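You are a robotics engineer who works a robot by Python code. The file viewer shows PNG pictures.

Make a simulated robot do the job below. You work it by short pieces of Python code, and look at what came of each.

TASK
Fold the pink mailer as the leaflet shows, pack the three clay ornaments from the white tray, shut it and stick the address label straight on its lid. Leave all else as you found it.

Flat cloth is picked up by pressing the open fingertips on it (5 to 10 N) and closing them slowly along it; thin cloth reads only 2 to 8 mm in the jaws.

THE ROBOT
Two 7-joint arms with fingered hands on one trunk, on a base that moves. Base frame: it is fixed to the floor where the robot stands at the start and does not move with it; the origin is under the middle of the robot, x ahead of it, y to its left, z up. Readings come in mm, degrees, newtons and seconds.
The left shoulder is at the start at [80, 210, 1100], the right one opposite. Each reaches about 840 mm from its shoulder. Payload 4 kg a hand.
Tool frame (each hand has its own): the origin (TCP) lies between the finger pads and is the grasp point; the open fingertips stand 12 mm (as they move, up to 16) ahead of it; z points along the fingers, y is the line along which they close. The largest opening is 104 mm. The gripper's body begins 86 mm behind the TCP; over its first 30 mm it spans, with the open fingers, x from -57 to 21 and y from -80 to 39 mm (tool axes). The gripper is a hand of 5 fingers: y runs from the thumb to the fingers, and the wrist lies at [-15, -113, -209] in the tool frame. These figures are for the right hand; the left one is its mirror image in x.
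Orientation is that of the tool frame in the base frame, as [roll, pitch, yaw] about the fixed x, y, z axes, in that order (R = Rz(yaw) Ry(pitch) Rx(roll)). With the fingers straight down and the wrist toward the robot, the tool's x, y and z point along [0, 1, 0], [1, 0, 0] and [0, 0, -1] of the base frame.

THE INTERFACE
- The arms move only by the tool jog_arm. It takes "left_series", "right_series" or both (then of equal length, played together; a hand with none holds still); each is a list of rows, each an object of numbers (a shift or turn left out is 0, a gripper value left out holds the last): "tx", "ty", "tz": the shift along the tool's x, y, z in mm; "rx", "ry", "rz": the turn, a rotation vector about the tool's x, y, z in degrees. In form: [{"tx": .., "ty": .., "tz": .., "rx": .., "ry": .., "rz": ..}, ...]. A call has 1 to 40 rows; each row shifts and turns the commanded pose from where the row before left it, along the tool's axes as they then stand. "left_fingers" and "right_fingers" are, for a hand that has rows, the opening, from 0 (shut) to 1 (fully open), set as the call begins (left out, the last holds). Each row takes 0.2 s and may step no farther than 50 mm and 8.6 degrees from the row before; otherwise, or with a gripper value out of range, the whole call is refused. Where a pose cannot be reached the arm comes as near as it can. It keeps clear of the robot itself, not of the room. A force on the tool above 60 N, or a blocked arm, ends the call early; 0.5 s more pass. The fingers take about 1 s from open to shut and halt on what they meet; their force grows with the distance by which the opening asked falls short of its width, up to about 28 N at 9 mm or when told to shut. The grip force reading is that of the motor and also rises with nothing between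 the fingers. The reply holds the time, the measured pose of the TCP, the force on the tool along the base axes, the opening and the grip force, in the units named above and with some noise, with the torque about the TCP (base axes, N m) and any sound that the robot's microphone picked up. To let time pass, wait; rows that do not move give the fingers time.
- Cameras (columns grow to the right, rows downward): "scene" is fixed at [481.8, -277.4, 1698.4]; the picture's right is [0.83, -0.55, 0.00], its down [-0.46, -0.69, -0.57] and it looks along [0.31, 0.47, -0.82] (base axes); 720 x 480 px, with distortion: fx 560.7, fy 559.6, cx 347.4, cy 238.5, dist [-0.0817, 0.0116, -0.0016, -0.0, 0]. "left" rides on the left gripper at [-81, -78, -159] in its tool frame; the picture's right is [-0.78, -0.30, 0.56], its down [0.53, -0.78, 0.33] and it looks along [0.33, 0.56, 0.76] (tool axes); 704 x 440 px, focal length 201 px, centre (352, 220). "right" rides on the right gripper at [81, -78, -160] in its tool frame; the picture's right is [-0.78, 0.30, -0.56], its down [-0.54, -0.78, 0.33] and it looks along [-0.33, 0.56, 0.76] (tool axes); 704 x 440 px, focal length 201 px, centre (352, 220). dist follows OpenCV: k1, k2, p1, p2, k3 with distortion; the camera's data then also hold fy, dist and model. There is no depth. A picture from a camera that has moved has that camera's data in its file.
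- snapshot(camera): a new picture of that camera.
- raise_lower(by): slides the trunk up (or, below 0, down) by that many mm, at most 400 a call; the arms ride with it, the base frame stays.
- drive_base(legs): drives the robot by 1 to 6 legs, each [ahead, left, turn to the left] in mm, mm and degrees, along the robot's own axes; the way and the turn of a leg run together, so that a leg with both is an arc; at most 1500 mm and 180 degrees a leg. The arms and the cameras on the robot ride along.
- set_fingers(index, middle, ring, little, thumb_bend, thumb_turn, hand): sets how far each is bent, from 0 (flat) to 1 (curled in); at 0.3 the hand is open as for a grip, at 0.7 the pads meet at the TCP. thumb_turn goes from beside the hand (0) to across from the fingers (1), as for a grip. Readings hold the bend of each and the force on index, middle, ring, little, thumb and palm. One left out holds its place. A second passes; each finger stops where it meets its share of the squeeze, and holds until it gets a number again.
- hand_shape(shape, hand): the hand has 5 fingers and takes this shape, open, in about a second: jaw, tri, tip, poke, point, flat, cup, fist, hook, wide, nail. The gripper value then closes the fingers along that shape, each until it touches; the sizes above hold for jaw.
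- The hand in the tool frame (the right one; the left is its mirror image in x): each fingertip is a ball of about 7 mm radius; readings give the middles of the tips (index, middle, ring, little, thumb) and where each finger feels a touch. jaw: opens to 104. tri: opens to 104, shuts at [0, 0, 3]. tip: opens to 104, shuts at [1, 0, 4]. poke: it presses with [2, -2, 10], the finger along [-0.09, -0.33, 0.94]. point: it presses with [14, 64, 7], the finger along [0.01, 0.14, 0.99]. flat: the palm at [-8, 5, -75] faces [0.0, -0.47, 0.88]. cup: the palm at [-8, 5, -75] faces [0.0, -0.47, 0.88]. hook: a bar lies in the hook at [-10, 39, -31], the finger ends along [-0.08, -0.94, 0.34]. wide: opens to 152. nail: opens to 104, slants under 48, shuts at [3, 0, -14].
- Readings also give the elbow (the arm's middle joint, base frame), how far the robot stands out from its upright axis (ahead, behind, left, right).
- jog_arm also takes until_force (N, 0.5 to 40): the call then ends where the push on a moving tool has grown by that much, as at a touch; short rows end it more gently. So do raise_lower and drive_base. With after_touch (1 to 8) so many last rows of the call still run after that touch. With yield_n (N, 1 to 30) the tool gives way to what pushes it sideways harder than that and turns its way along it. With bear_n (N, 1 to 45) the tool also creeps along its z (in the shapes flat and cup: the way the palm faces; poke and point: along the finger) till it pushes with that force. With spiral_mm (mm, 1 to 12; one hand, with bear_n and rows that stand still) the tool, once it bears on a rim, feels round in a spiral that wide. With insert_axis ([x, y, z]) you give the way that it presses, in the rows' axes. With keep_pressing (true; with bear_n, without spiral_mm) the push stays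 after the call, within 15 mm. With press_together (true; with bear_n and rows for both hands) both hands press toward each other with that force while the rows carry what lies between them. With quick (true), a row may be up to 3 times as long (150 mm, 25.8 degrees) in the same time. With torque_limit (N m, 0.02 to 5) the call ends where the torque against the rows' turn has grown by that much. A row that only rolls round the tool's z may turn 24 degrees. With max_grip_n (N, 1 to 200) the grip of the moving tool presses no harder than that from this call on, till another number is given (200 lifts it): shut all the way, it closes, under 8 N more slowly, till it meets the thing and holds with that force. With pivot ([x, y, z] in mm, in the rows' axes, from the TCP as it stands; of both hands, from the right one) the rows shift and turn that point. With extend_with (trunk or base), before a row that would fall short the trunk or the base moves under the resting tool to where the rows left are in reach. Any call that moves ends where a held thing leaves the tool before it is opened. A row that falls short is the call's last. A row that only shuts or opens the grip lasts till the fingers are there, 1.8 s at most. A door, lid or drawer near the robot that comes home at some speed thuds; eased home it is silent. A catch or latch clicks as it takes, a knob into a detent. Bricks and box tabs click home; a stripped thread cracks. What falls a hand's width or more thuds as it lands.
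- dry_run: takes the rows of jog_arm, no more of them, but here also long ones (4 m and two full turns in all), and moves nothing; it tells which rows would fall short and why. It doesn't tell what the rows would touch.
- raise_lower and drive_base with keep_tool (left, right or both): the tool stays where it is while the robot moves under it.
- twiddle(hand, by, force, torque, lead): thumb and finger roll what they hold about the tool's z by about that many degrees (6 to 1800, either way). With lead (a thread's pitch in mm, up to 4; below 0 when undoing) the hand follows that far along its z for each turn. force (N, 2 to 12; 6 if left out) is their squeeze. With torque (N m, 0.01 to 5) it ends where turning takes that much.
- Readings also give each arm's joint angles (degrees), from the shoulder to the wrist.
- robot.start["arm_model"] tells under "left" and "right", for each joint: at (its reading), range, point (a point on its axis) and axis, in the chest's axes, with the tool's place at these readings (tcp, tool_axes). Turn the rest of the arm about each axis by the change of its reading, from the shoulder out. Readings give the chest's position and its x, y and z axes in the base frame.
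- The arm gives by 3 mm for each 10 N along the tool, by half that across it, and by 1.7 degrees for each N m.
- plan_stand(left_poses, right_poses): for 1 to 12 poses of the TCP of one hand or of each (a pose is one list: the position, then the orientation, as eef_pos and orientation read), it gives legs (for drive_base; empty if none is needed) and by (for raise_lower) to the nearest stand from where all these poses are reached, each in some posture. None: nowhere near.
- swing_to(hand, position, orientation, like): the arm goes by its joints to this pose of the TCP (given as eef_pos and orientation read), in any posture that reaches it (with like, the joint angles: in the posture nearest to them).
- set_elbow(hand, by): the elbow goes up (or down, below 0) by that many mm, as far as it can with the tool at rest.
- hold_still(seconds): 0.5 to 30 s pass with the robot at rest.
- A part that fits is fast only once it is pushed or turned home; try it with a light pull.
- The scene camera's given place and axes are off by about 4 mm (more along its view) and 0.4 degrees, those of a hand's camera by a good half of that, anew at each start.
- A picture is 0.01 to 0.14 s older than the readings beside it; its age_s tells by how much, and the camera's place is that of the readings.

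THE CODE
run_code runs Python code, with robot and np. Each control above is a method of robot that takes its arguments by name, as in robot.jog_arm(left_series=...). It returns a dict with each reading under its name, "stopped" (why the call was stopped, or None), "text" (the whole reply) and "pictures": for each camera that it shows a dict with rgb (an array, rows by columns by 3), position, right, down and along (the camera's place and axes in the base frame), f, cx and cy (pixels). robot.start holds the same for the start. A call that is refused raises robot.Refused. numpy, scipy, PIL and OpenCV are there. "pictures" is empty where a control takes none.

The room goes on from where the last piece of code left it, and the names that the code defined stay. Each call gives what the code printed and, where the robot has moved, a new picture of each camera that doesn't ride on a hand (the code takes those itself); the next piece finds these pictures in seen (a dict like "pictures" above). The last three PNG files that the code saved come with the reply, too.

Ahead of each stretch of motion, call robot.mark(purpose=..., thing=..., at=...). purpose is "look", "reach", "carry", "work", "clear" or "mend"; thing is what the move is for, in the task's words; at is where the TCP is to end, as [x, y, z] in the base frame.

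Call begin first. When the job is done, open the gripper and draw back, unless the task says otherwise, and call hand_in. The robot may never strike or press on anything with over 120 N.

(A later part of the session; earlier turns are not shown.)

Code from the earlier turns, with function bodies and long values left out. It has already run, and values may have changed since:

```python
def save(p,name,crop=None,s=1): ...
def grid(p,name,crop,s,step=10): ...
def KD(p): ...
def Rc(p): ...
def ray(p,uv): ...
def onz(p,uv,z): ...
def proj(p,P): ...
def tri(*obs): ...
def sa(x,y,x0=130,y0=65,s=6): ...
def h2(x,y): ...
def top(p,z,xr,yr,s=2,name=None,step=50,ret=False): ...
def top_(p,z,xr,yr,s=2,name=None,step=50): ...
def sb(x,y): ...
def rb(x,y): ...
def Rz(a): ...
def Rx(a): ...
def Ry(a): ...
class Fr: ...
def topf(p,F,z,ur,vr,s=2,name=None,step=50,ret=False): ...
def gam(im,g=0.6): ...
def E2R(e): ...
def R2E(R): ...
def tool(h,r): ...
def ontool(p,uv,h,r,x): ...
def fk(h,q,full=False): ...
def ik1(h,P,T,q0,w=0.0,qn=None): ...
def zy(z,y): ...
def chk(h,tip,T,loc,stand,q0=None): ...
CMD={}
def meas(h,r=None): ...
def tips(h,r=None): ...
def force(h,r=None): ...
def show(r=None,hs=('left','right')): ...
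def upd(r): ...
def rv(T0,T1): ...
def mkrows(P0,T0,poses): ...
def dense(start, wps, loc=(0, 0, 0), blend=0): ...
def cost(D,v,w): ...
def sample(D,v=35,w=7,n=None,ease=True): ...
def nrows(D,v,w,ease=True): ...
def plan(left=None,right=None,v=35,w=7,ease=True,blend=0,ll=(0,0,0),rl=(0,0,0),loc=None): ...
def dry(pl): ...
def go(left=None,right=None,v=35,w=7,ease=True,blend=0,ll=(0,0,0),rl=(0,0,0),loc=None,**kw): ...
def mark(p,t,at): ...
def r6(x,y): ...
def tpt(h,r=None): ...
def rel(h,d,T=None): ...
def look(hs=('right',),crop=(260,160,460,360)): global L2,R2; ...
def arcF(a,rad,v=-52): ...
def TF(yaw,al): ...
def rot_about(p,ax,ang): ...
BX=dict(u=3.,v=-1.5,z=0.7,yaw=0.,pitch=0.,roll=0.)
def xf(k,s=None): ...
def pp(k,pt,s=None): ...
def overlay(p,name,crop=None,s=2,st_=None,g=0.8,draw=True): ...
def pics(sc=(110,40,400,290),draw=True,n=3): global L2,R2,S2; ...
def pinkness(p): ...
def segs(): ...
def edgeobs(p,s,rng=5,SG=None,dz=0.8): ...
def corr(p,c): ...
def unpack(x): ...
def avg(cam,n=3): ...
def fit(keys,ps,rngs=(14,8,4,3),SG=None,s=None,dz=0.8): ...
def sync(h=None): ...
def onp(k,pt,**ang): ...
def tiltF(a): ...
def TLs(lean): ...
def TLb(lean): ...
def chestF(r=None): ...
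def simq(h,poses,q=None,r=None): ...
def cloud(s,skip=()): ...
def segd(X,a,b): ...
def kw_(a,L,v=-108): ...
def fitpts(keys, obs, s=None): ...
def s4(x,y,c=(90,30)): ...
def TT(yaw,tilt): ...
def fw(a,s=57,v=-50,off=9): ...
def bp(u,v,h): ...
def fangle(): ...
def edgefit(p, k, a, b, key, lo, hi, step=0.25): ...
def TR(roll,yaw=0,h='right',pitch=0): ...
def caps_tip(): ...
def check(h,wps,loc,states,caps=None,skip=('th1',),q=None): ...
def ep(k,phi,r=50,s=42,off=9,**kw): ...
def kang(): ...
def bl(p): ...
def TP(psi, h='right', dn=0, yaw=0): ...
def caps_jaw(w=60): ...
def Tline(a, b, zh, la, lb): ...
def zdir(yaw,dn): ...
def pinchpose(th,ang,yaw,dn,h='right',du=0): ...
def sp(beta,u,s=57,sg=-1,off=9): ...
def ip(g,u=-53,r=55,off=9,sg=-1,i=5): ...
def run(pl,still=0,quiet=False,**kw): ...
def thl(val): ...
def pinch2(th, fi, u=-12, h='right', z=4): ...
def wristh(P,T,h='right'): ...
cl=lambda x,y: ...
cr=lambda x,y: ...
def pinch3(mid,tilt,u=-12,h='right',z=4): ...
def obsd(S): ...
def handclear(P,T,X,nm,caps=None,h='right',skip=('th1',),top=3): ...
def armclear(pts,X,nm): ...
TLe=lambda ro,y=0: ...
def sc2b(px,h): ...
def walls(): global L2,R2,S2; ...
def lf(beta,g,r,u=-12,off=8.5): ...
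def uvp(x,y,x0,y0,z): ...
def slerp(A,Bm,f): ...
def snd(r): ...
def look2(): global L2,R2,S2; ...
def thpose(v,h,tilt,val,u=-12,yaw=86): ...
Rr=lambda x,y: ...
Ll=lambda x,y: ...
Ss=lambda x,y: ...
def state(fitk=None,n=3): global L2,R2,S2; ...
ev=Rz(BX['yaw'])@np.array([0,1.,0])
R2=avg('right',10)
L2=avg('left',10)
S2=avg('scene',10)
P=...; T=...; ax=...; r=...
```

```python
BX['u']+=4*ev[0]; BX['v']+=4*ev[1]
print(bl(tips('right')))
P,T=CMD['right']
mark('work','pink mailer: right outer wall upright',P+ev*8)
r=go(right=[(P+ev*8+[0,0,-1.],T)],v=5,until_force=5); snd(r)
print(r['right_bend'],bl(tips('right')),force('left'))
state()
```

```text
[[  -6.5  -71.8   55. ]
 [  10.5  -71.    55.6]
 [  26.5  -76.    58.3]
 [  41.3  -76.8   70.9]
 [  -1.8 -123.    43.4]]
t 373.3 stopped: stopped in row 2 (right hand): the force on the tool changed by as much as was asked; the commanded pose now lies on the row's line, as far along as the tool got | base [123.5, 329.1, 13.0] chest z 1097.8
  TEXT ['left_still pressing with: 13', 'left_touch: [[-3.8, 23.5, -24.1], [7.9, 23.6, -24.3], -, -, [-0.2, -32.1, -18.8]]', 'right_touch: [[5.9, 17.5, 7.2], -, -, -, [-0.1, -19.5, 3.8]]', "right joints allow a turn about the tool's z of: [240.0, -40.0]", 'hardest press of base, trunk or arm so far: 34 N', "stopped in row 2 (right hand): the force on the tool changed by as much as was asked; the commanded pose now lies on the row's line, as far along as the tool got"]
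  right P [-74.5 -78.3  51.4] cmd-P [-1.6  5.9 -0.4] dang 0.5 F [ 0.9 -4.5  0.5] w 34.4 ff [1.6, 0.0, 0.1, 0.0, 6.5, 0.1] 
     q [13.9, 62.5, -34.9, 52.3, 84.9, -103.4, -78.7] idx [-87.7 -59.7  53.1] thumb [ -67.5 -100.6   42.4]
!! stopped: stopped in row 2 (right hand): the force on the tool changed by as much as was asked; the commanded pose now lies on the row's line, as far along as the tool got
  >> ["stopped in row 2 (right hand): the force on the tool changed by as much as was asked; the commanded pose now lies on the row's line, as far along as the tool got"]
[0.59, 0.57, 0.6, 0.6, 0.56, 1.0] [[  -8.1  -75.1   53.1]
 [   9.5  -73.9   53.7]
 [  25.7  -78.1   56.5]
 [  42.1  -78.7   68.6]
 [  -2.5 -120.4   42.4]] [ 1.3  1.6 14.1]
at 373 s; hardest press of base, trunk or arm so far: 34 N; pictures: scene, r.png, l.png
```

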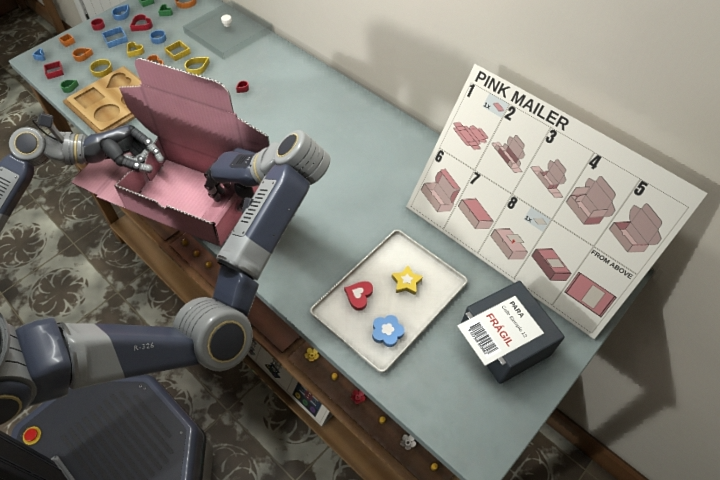

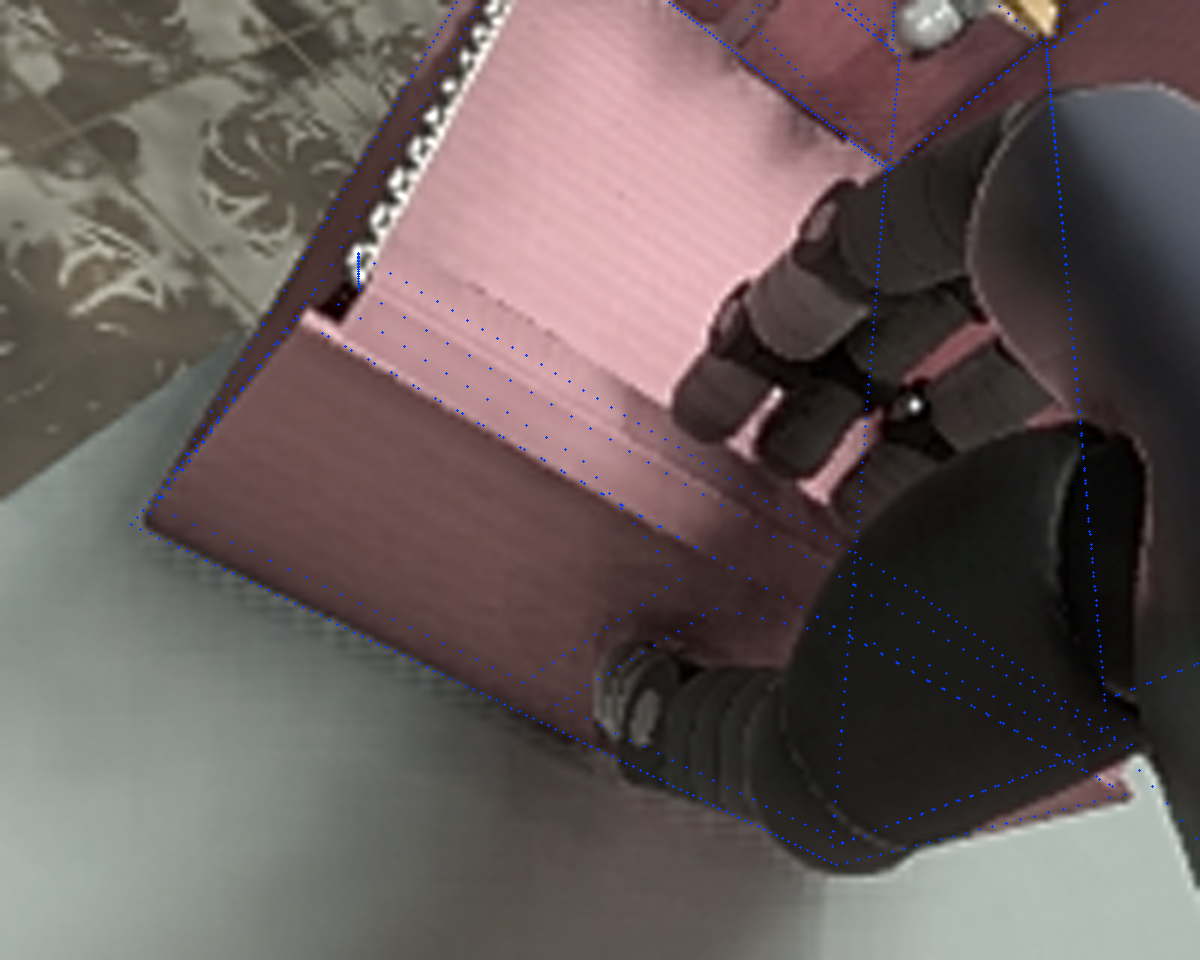

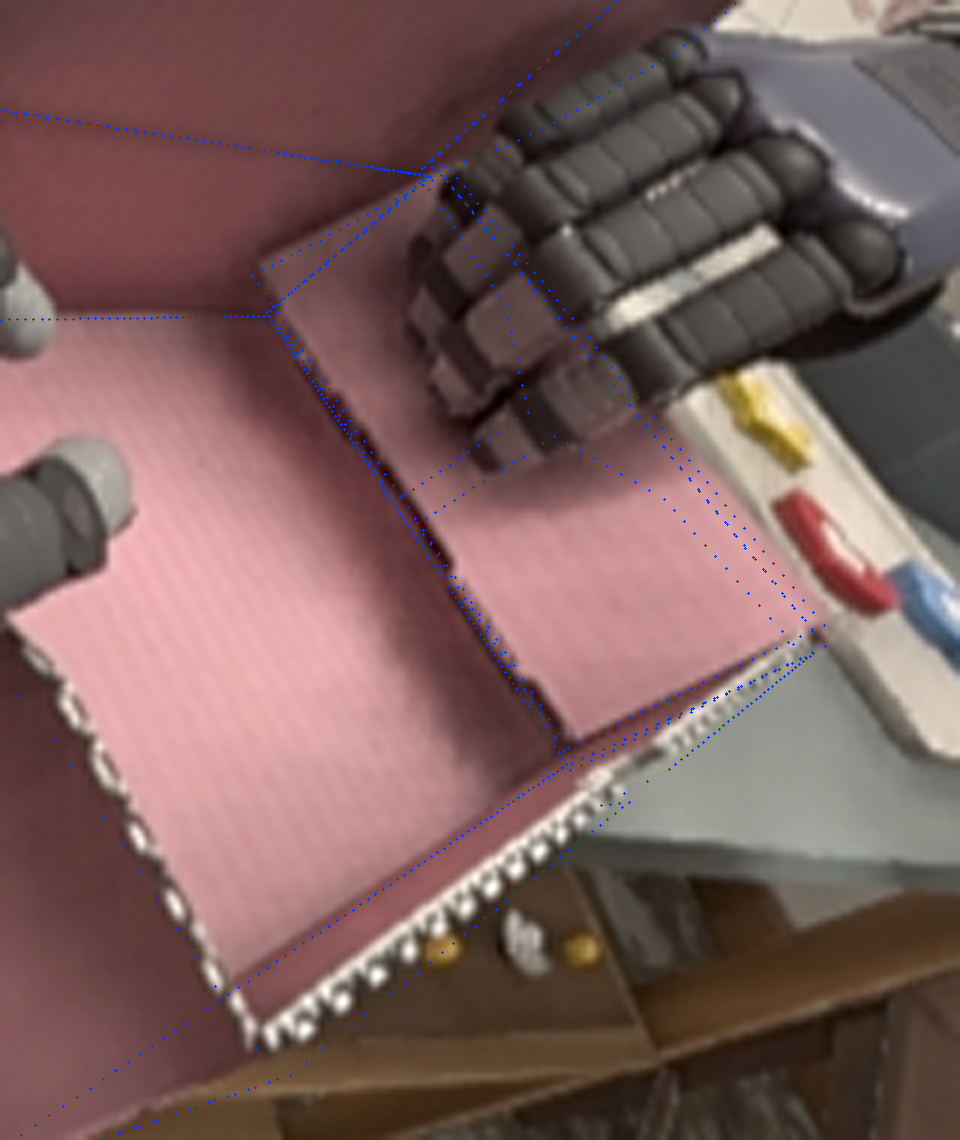

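```python
R2=avg('right',8); L2=avg('left',8); S2=avg('scene',8)
overlay(S2,'s.png',(60,40,340,280),4,g=1,draw=False)
overlay(R2,'r.png',(200,60,520,360),4,draw=False)
overlay(L2,'l.png',(380,150,520,270),9,draw=False,g=0.6)
```

```text
at 373 s; hardest press of base, trunk or arm so far: 34 N; pictures: s.png, r.png, l.png
```

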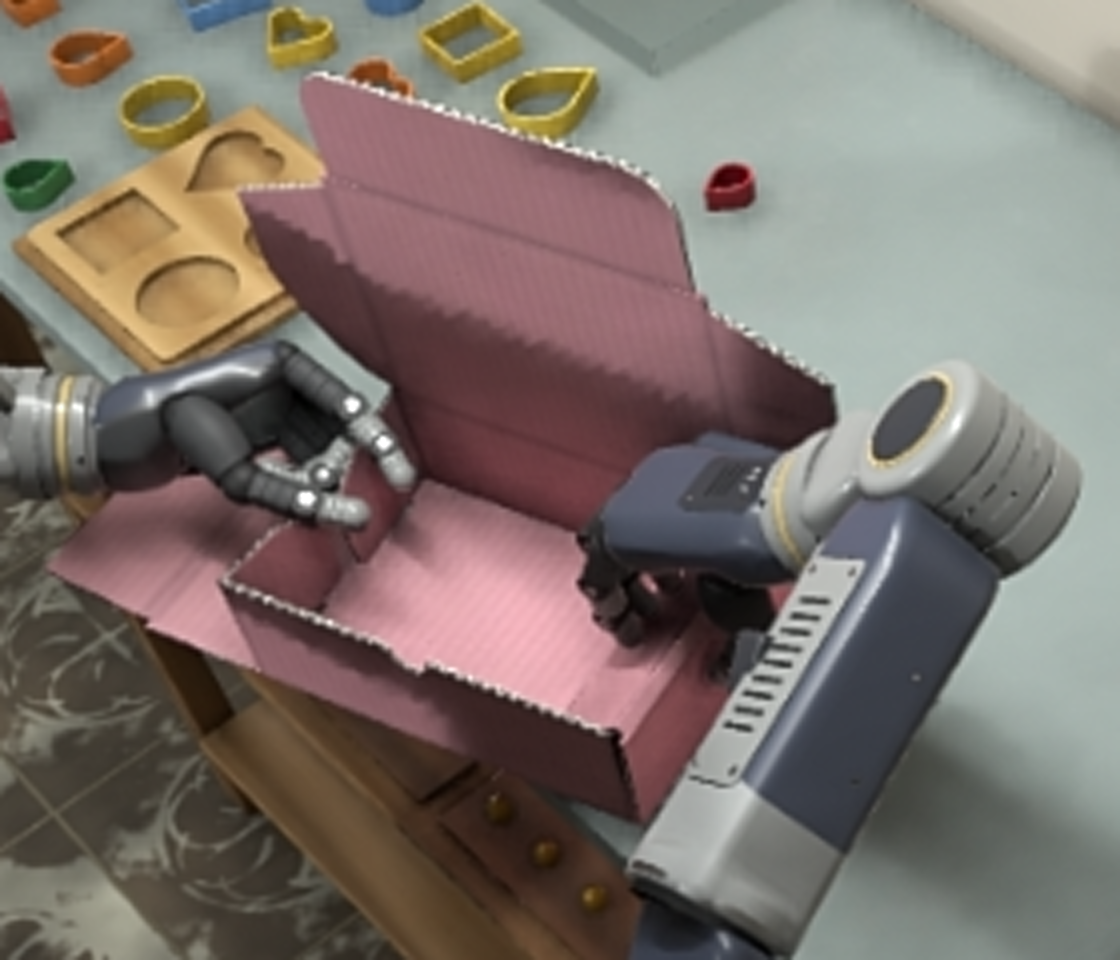

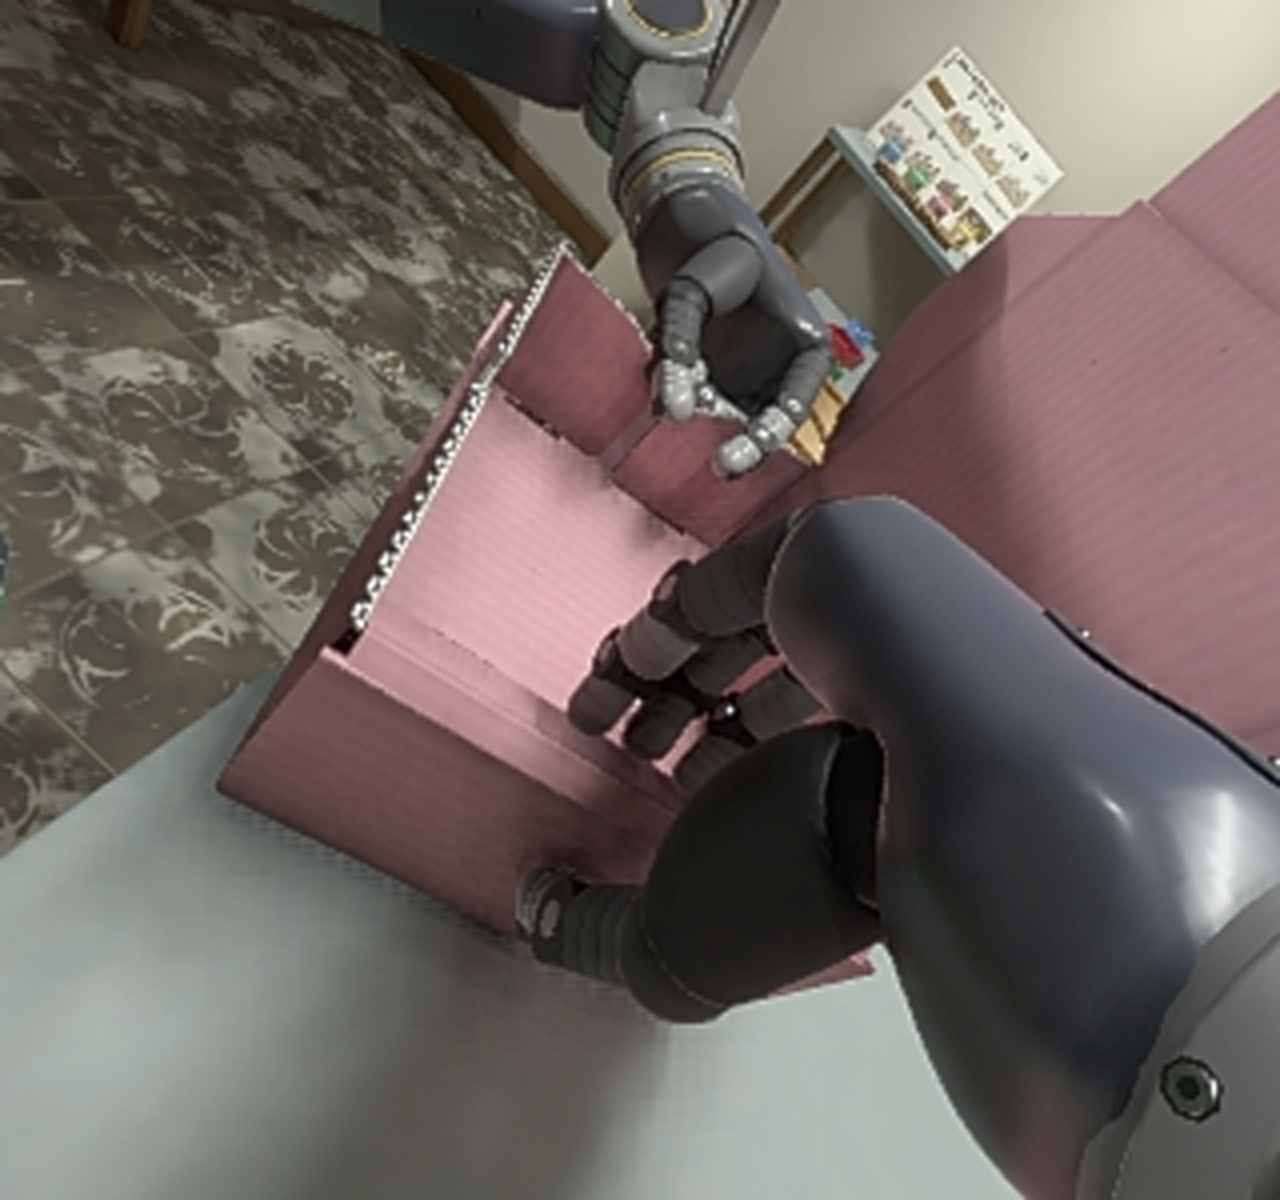

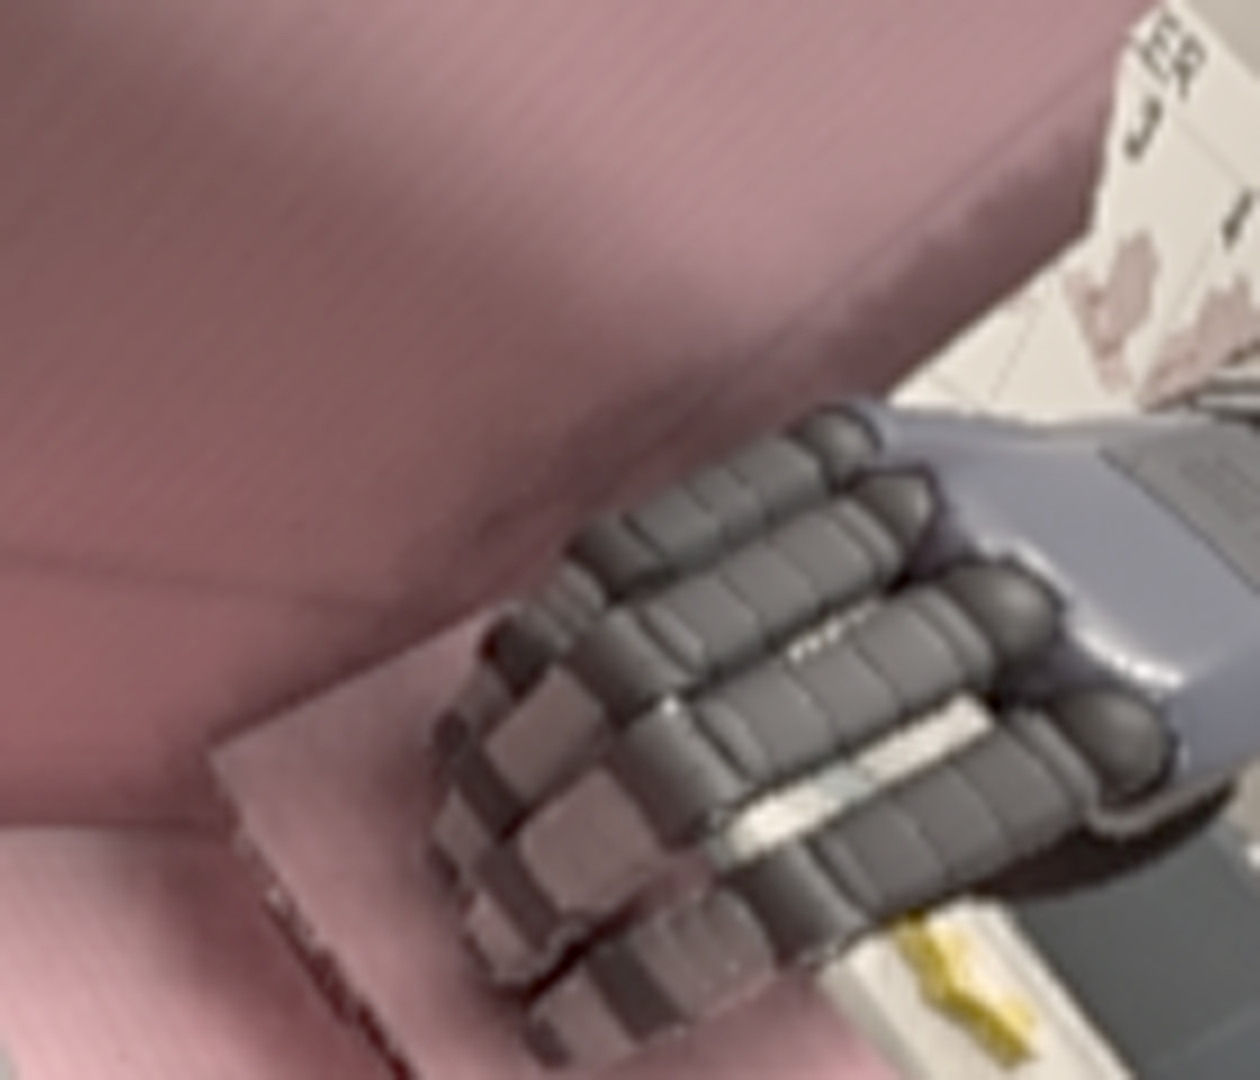

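```python
obs=[(R2,Rr(217,787),'floor',[(-73,-114,0)]),(R2,Rr(873,970),'oR',[(73,-183,-1)]),(R2,Rr(323,650),'oR',[(-73,-183,-1)]),(R2,Rr(562,246),'F',[(-140.5,110,0)]),(R2,Rr(357,628),'F',[(-140.5,-110,0)]),
(R2,Rr(706,549),'floor',[(70.5,110,1)]),(R2,Rr(1012,215),'wL',[(252,162,0)]),
(S2,Ss(222,583),'F',[(-140.5,110,0)]),(S2,Ss(615,737),'F',[(-140.5,-110,0)]),(S2,Ss(638,820),'floor',[(-73,-114,0)]),(S2,Ss(425,478),'floor',[(70.5,110,1)]),(S2,Ss(240,191),'wL',[(252,162,0)]),(S2,Ss(832,386),'wR',[(252,-162,0)]),(S2,Ss(48,570),'iL',[(-66,256,0)]),
(L2,uvp(210,750,380,150,9),'iR',[(66,-256,0)]),(L2,uvp(578,738,360,190,6),'iR',[(-66,-256,0)]),(L2,uvp(255,1038,360,190,6),'F',[(-140.5,110,0)]),(L2,uvp(1088,232,380,150,9),'wR',[(252,-162,0)])]
fitpts(['u','v','yaw','F','K','oR','iR','oL'],obs)
overlay(S2,'s.png',(60,40,340,280),4,g=1)
overlay(R2,'r.png',(245,180,345,270),12,g=0.6)
overlay(R2,'r2.png',(390,270,450,320),16,g=0.6,draw=False)
X,nm=cloud(BX); P,T=meas('right'); print(handclear(P,T,X,nm,caps_jaw(34),'right',()))
```

```text
fitpts {'u': -105.1, 'v': 16.4, 'yaw': 19.3, 'F': 91.7, 'K': 91.4, 'oR': 85.5, 'iR': 78.1, 'oL': -0.0} res [-1.  -0.2 -0.4 -0.5 -0.1  0.8  0.9 -0.7  0.3  0.4  1.3  0.5  1.3 -0.3  0.  -1.9 -0.8 -2.2  1.3  0.7  0.4 -0.8 -0.4 -0.6  0.   0.   0.2 -0.1 -1.  -0.3  0.3  0.4  0.5
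  0.9 -0.9  2. ]
mi1-iR 3 ix1-iR 4 ri1-iR 5
at 373 s; hardest press of base, trunk or arm so far: 34 N; pictures: s.png, r.png, r2.png
```

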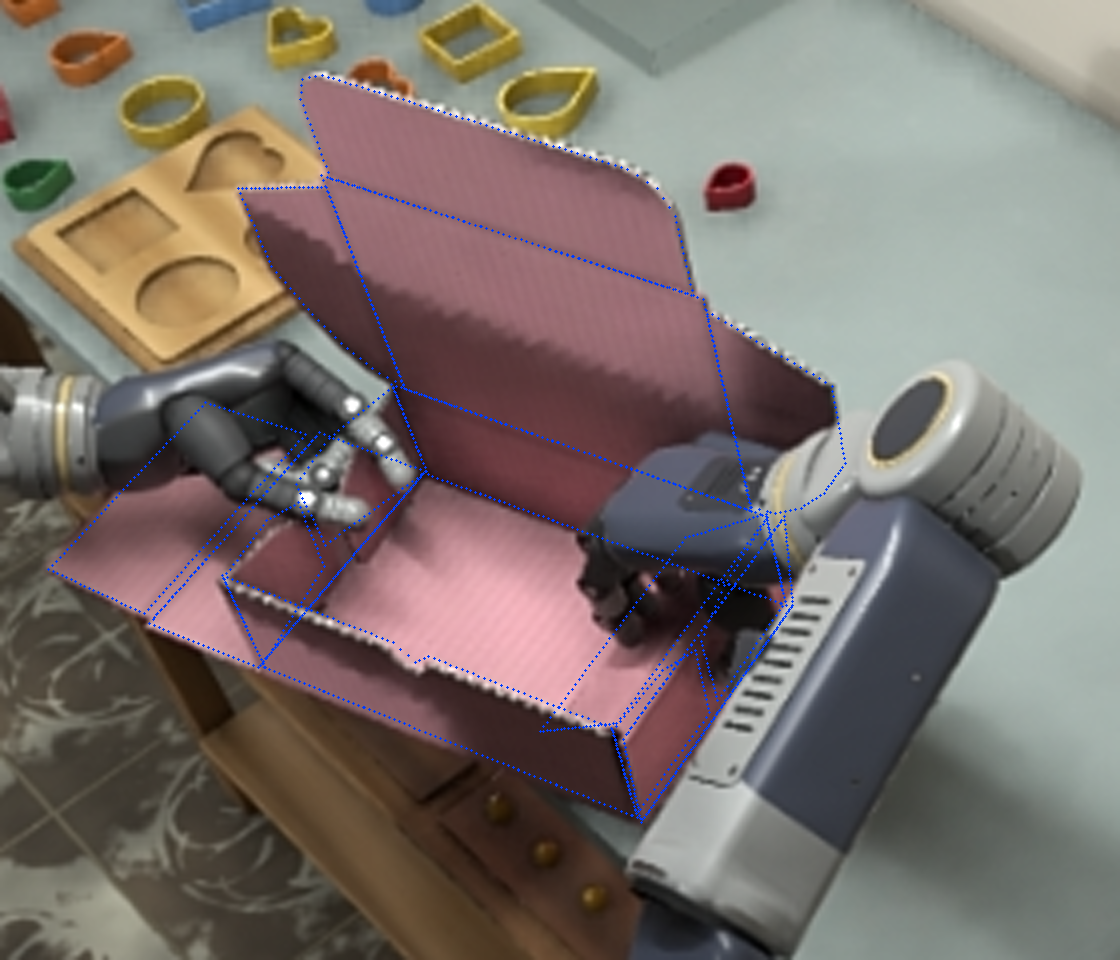

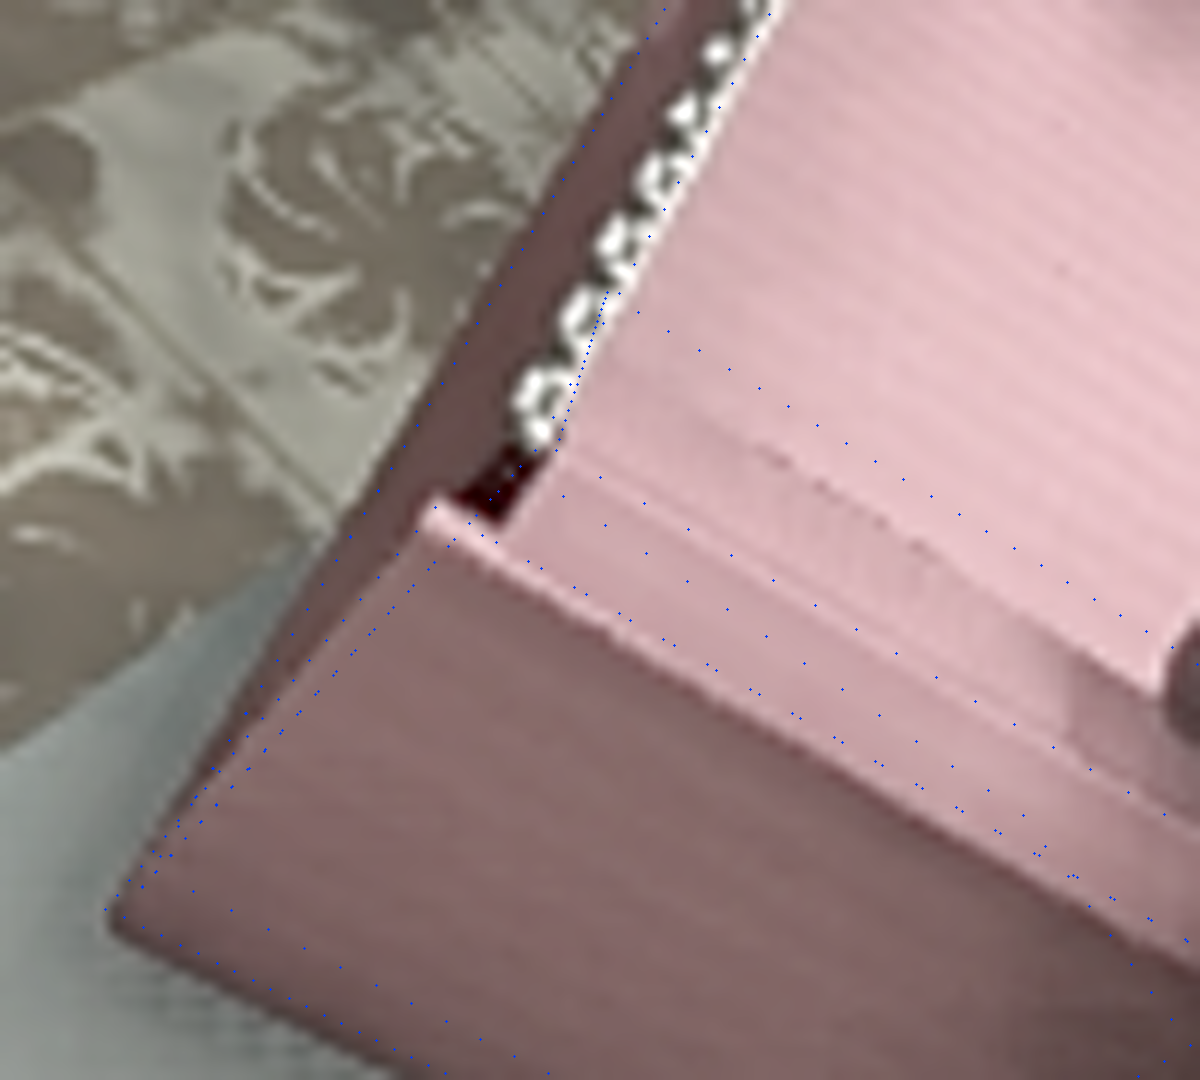

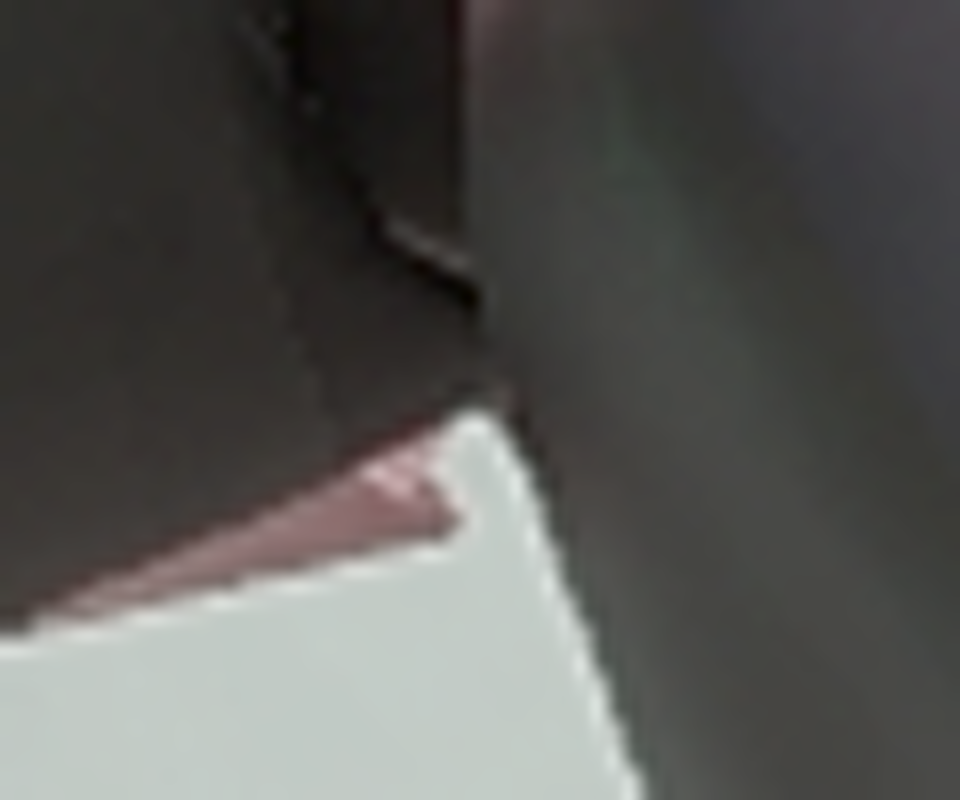

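```python
ev=Rz(BX['yaw'])@np.array([0,1.,0]); eu=Rz(BX['yaw'])@np.array([1.,0,0])
sync('right'); P,T=meas('right'); print(bl(P),bl(tips('right')))
mark('mend','pink mailer: let the right inner wall spring clear',P-ev*2.5+[0,0,16])
r=go(right=[(P-ev*2+[0,0,1],T),(P-ev*3.5+[0,0,16],T)],v=12,blend=0); snd(r)
P,T=meas('left'); ax=T.T@np.array([0,0,-1.])
r=upd(robot.jog_arm(left_series=[{'tx':0}]*3,bear_n=7,insert_axis=[float(x) for x in ax],keep_pressing=True)); sync('left'); show(r); snd(r)
print(bl(tips('right')))
state()
```

```text
[ -2.3 -99.5  51.4] [[  -8.6  -77.5   53.1]
 [   8.9  -76.3   53.7]
 [  25.1  -80.5   56.5]
 [  41.5  -81.1   68.6]
 [  -3.1 -122.8   42.4]]
t 374.1 stopped: None | base [123.4, 329.2, 13.0] chest z 1096.8
  TEXT ['left_still pressing with: 13', 'left_touch: [[-4.5, 23.5, -23.7], [8.1, 24.2, -24.6], -, -, [-0.5, -32.7, -18.6]]', 'right_touch: [-, -, -, -, [-0.1, -18.4, 3.4]]', "right joints allow a turn about the tool's z of: [240.0, -40.0]", 'hardest press of base, trunk or arm so far: 34 N']
  right P [-73.4 -81.3  67.8] cmd-P [ 0.1 -0.3 -0.4] dang 0.1 F [ 0.4 -1.4 -0.2] w 33.7 ff [0.0, 0.0, 0.0, 0.0, 0.9, 0.0] 
     q [14.1, 64.1, -34.1, 52.4, 85.7, -104.8, -77.6] idx [-86.3 -62.2  69.7] thumb [ -66.2 -104.3   59.4]
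t 374.7 stopped: stopped in row 1 (right hand): the held thing left the tool; the commanded pose is now the measured one | base [123.4, 329.2, 13.0] chest z 1097.2
  TEXT ['left_touch: [[-2.6, 22.6, -24.6], [7.5, 24.3, -23.4], -, -, [1.2, -34.1, -19.2]]', 'right_touch: [-, -, -, -, [0.1, -20.5, 4.8]]', "left joints allow a turn about the tool's z of: [180.0, -150.0]", 'hardest press of base, trunk or arm so far: 34 N', 'stopped in row 1 (right hand): the held thing left the tool; the commanded pose is now the measured one']
  left P [-117.9  104.5   53.4] cmd-P [ 0.1  0.1 -1.8] dang 0.0 F [-0.4  0.2  4.7] w 17.0 ff [3.7, 1.6, 0.0, 0.0, 2.1, 0.0] 
     q [69.4, 4.3, -52.2, 108.1, 66.2, -62.8, 17.6] idx [-103.4   98.9   59.1] thumb [-135.    94.3   58.6]
  right P [-73.1 -81.1  67.2] cmd-P [-0.3 -0.5  0.2] dang 0.1 F [ 1.  -1.3 -0.4] w 35.6 ff [0.0, 0.1, 0.0, 0.1, 0.9, 0.0] 
     q [14.1, 64.1, -34.1, 52.6, 85.7, -104.8, -77.5] idx [-86.6 -60.4  69.5] thumb [ -64.4 -105.4   58.3]
  >> ['stopped in row 1 (right hand): the held thing left the tool; the commanded pose is now the measured one']
[[  -7.8  -78.6   69.5]
 [   9.1  -77.2   70. ]
 [  24.9  -78.6   72.8]
 [  41.7  -79.4   85.6]
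 [  -1.8 -128.4   58.3]]
at 375 s; hardest press of base, trunk or arm so far: 34 N; pictures: scene, r.png, l.png
```

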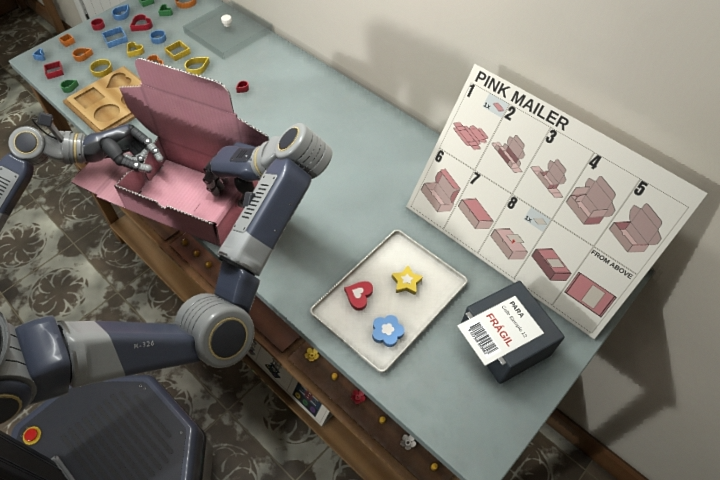

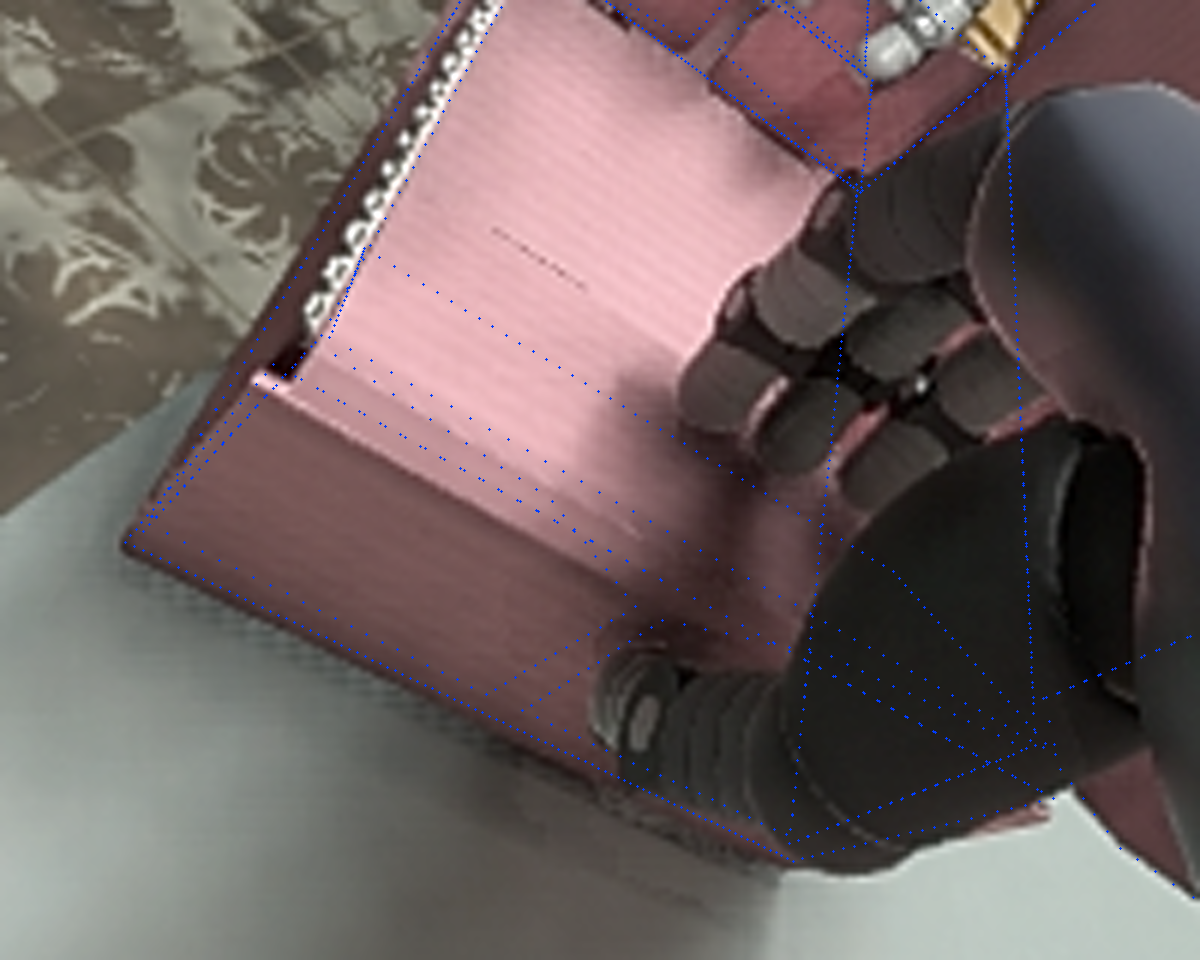

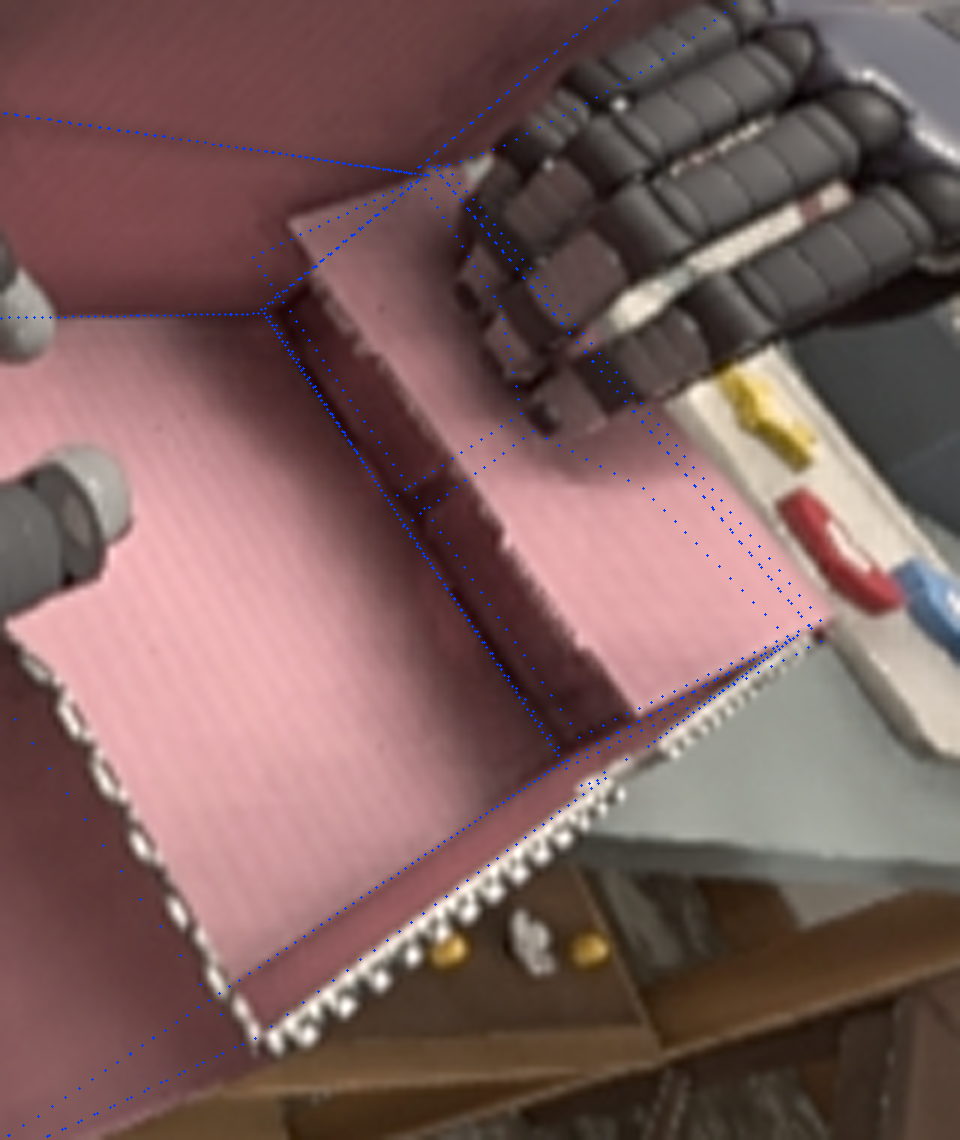

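```python
L2=avg('left',16)
overlay(L2,'l.png',(395,225,475,325),12,g=0.45,draw=False)
overlay(L2,'l2.png',(395,225,475,325),12,g=0.45,draw=True)
```

```text
at 375 s; hardest press of base, trunk or arm so far: 34 N; pictures: l.png, l2.png
```

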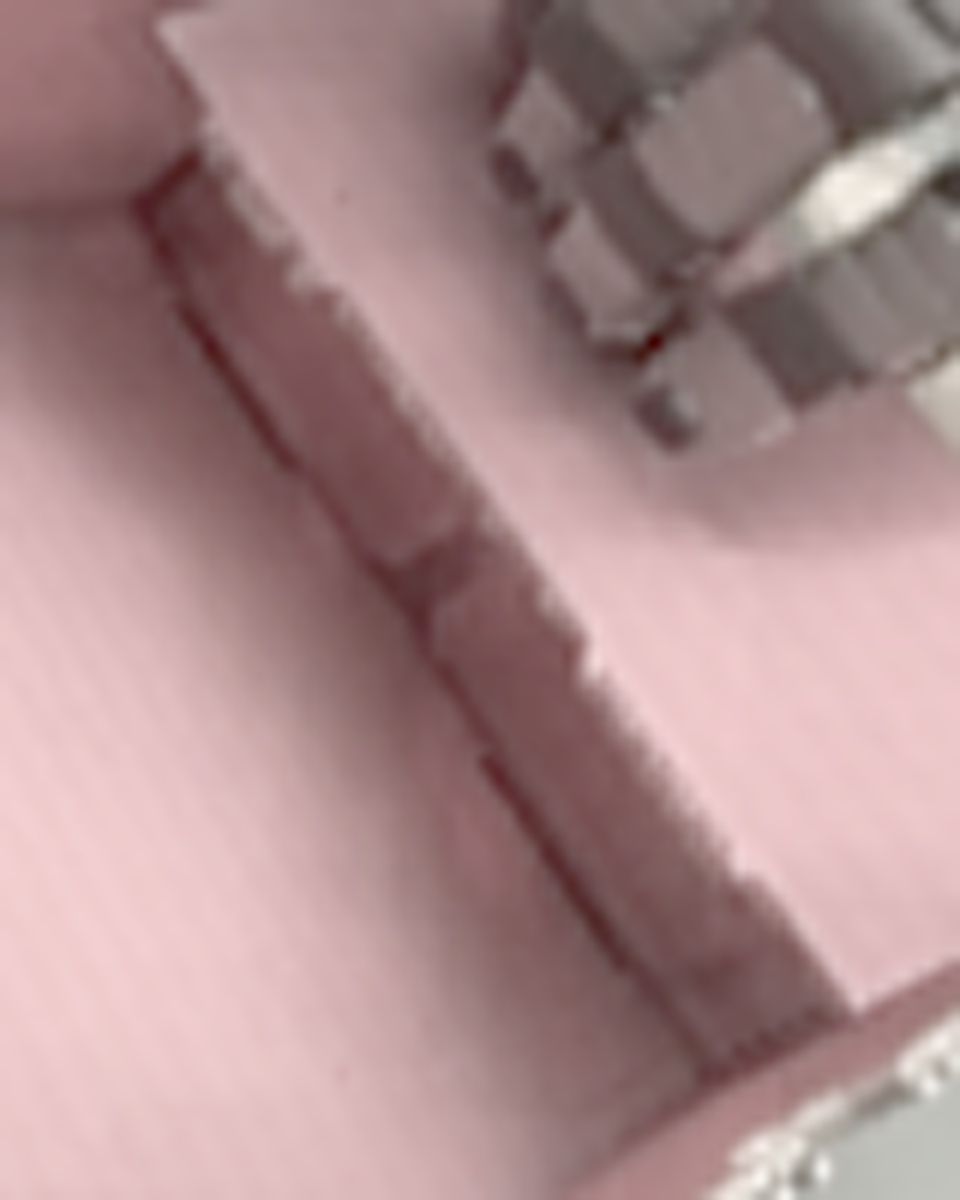

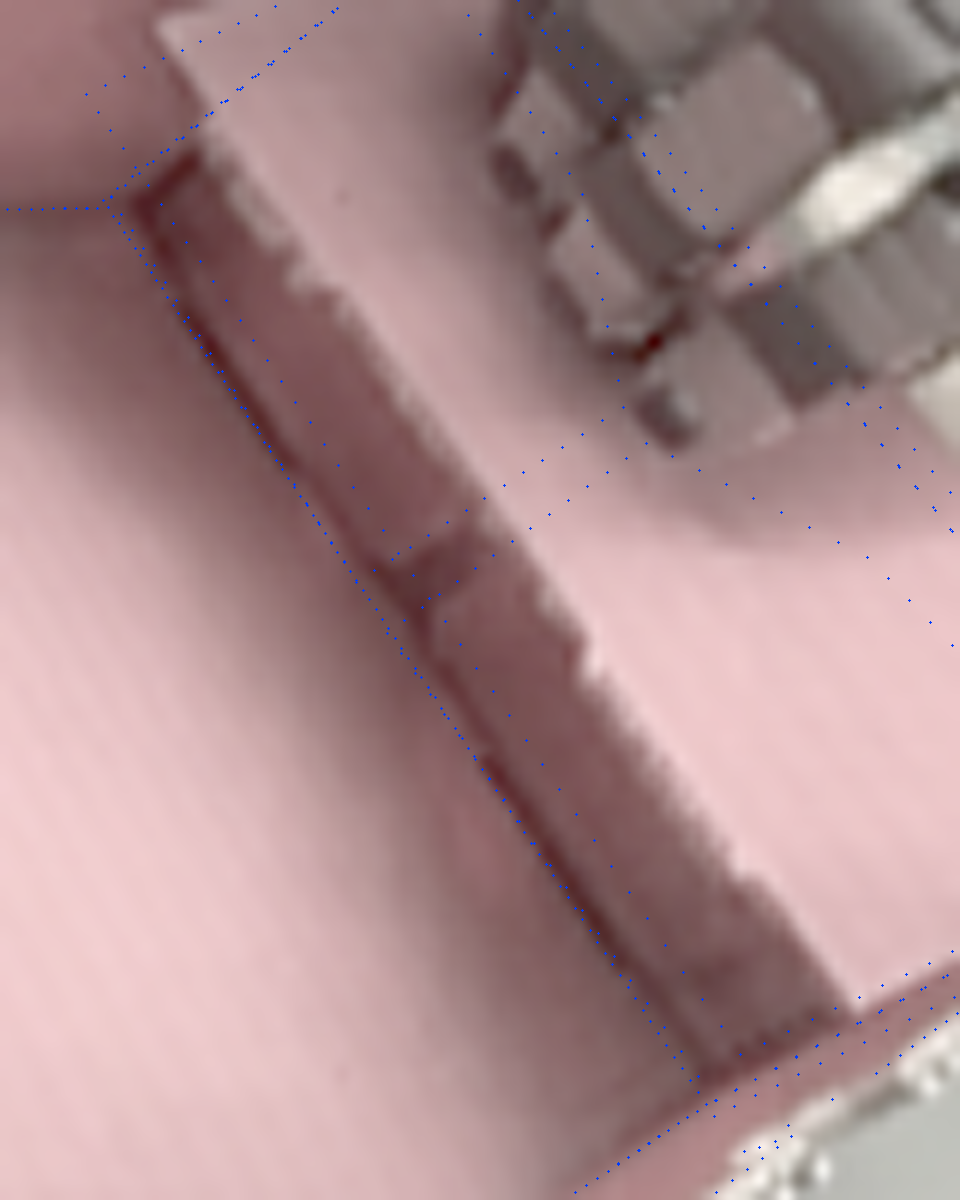

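```python
sync('right'); P,T=meas('right')
tgt=P+ev*10.5+[0,0,1]
mark('work','pink mailer: right outer wall upright',tgt)
r=go(right=[(tgt,T)],v=4,until_force=3.5,right_fingers=0.39,ease=False); snd(r)
print(r['right_bend'],bl(tips('right')),force('left'))
state()
```

```text
t 375.8 stopped: None | base [123.4, 329.1, 13.0] chest z 1097.3
  TEXT ['left_touch: [[-2.9, 23.5, -23.1], [8.5, 24.5, -24.5], -, -, [1.3, -33.5, -18.9]]', 'right_touch: [-, -, -, -, [0.8, -25.1, 3.6]]', "right joints allow a turn about the tool's z of: [240.0, -40.0]", 'hardest press of base, trunk or arm so far: 34 N']
  right P [-77.2 -72.   69.6] cmd-P [ 0.6  0.8 -1.4] dang 0.1 F [ 0.5 -1.8  0.3] w 43.0 ff [0.0, 0.1, 0.0, 0.0, 3.3, 0.1] 
     q [13.4, 63.7, -34.0, 53.9, 85.5, -104.3, -76.1] idx [-91.  -48.3  72.5] thumb [-68.1 -99.5  58.9]
[0.54, 0.54, 0.54, 0.54, 0.53, 1.0] [[  -8.   -65.7   72.5]
 [   8.9  -64.7   72.5]
 [  24.6  -66.4   76. ]
 [  40.2  -67.5   88.1]
 [  -3.2 -121.6   58.9]] [0.5 1.5 5.8]
at 376 s; hardest press of base, trunk or arm so far: 34 N; pictures: scene, r.png, l.png
```

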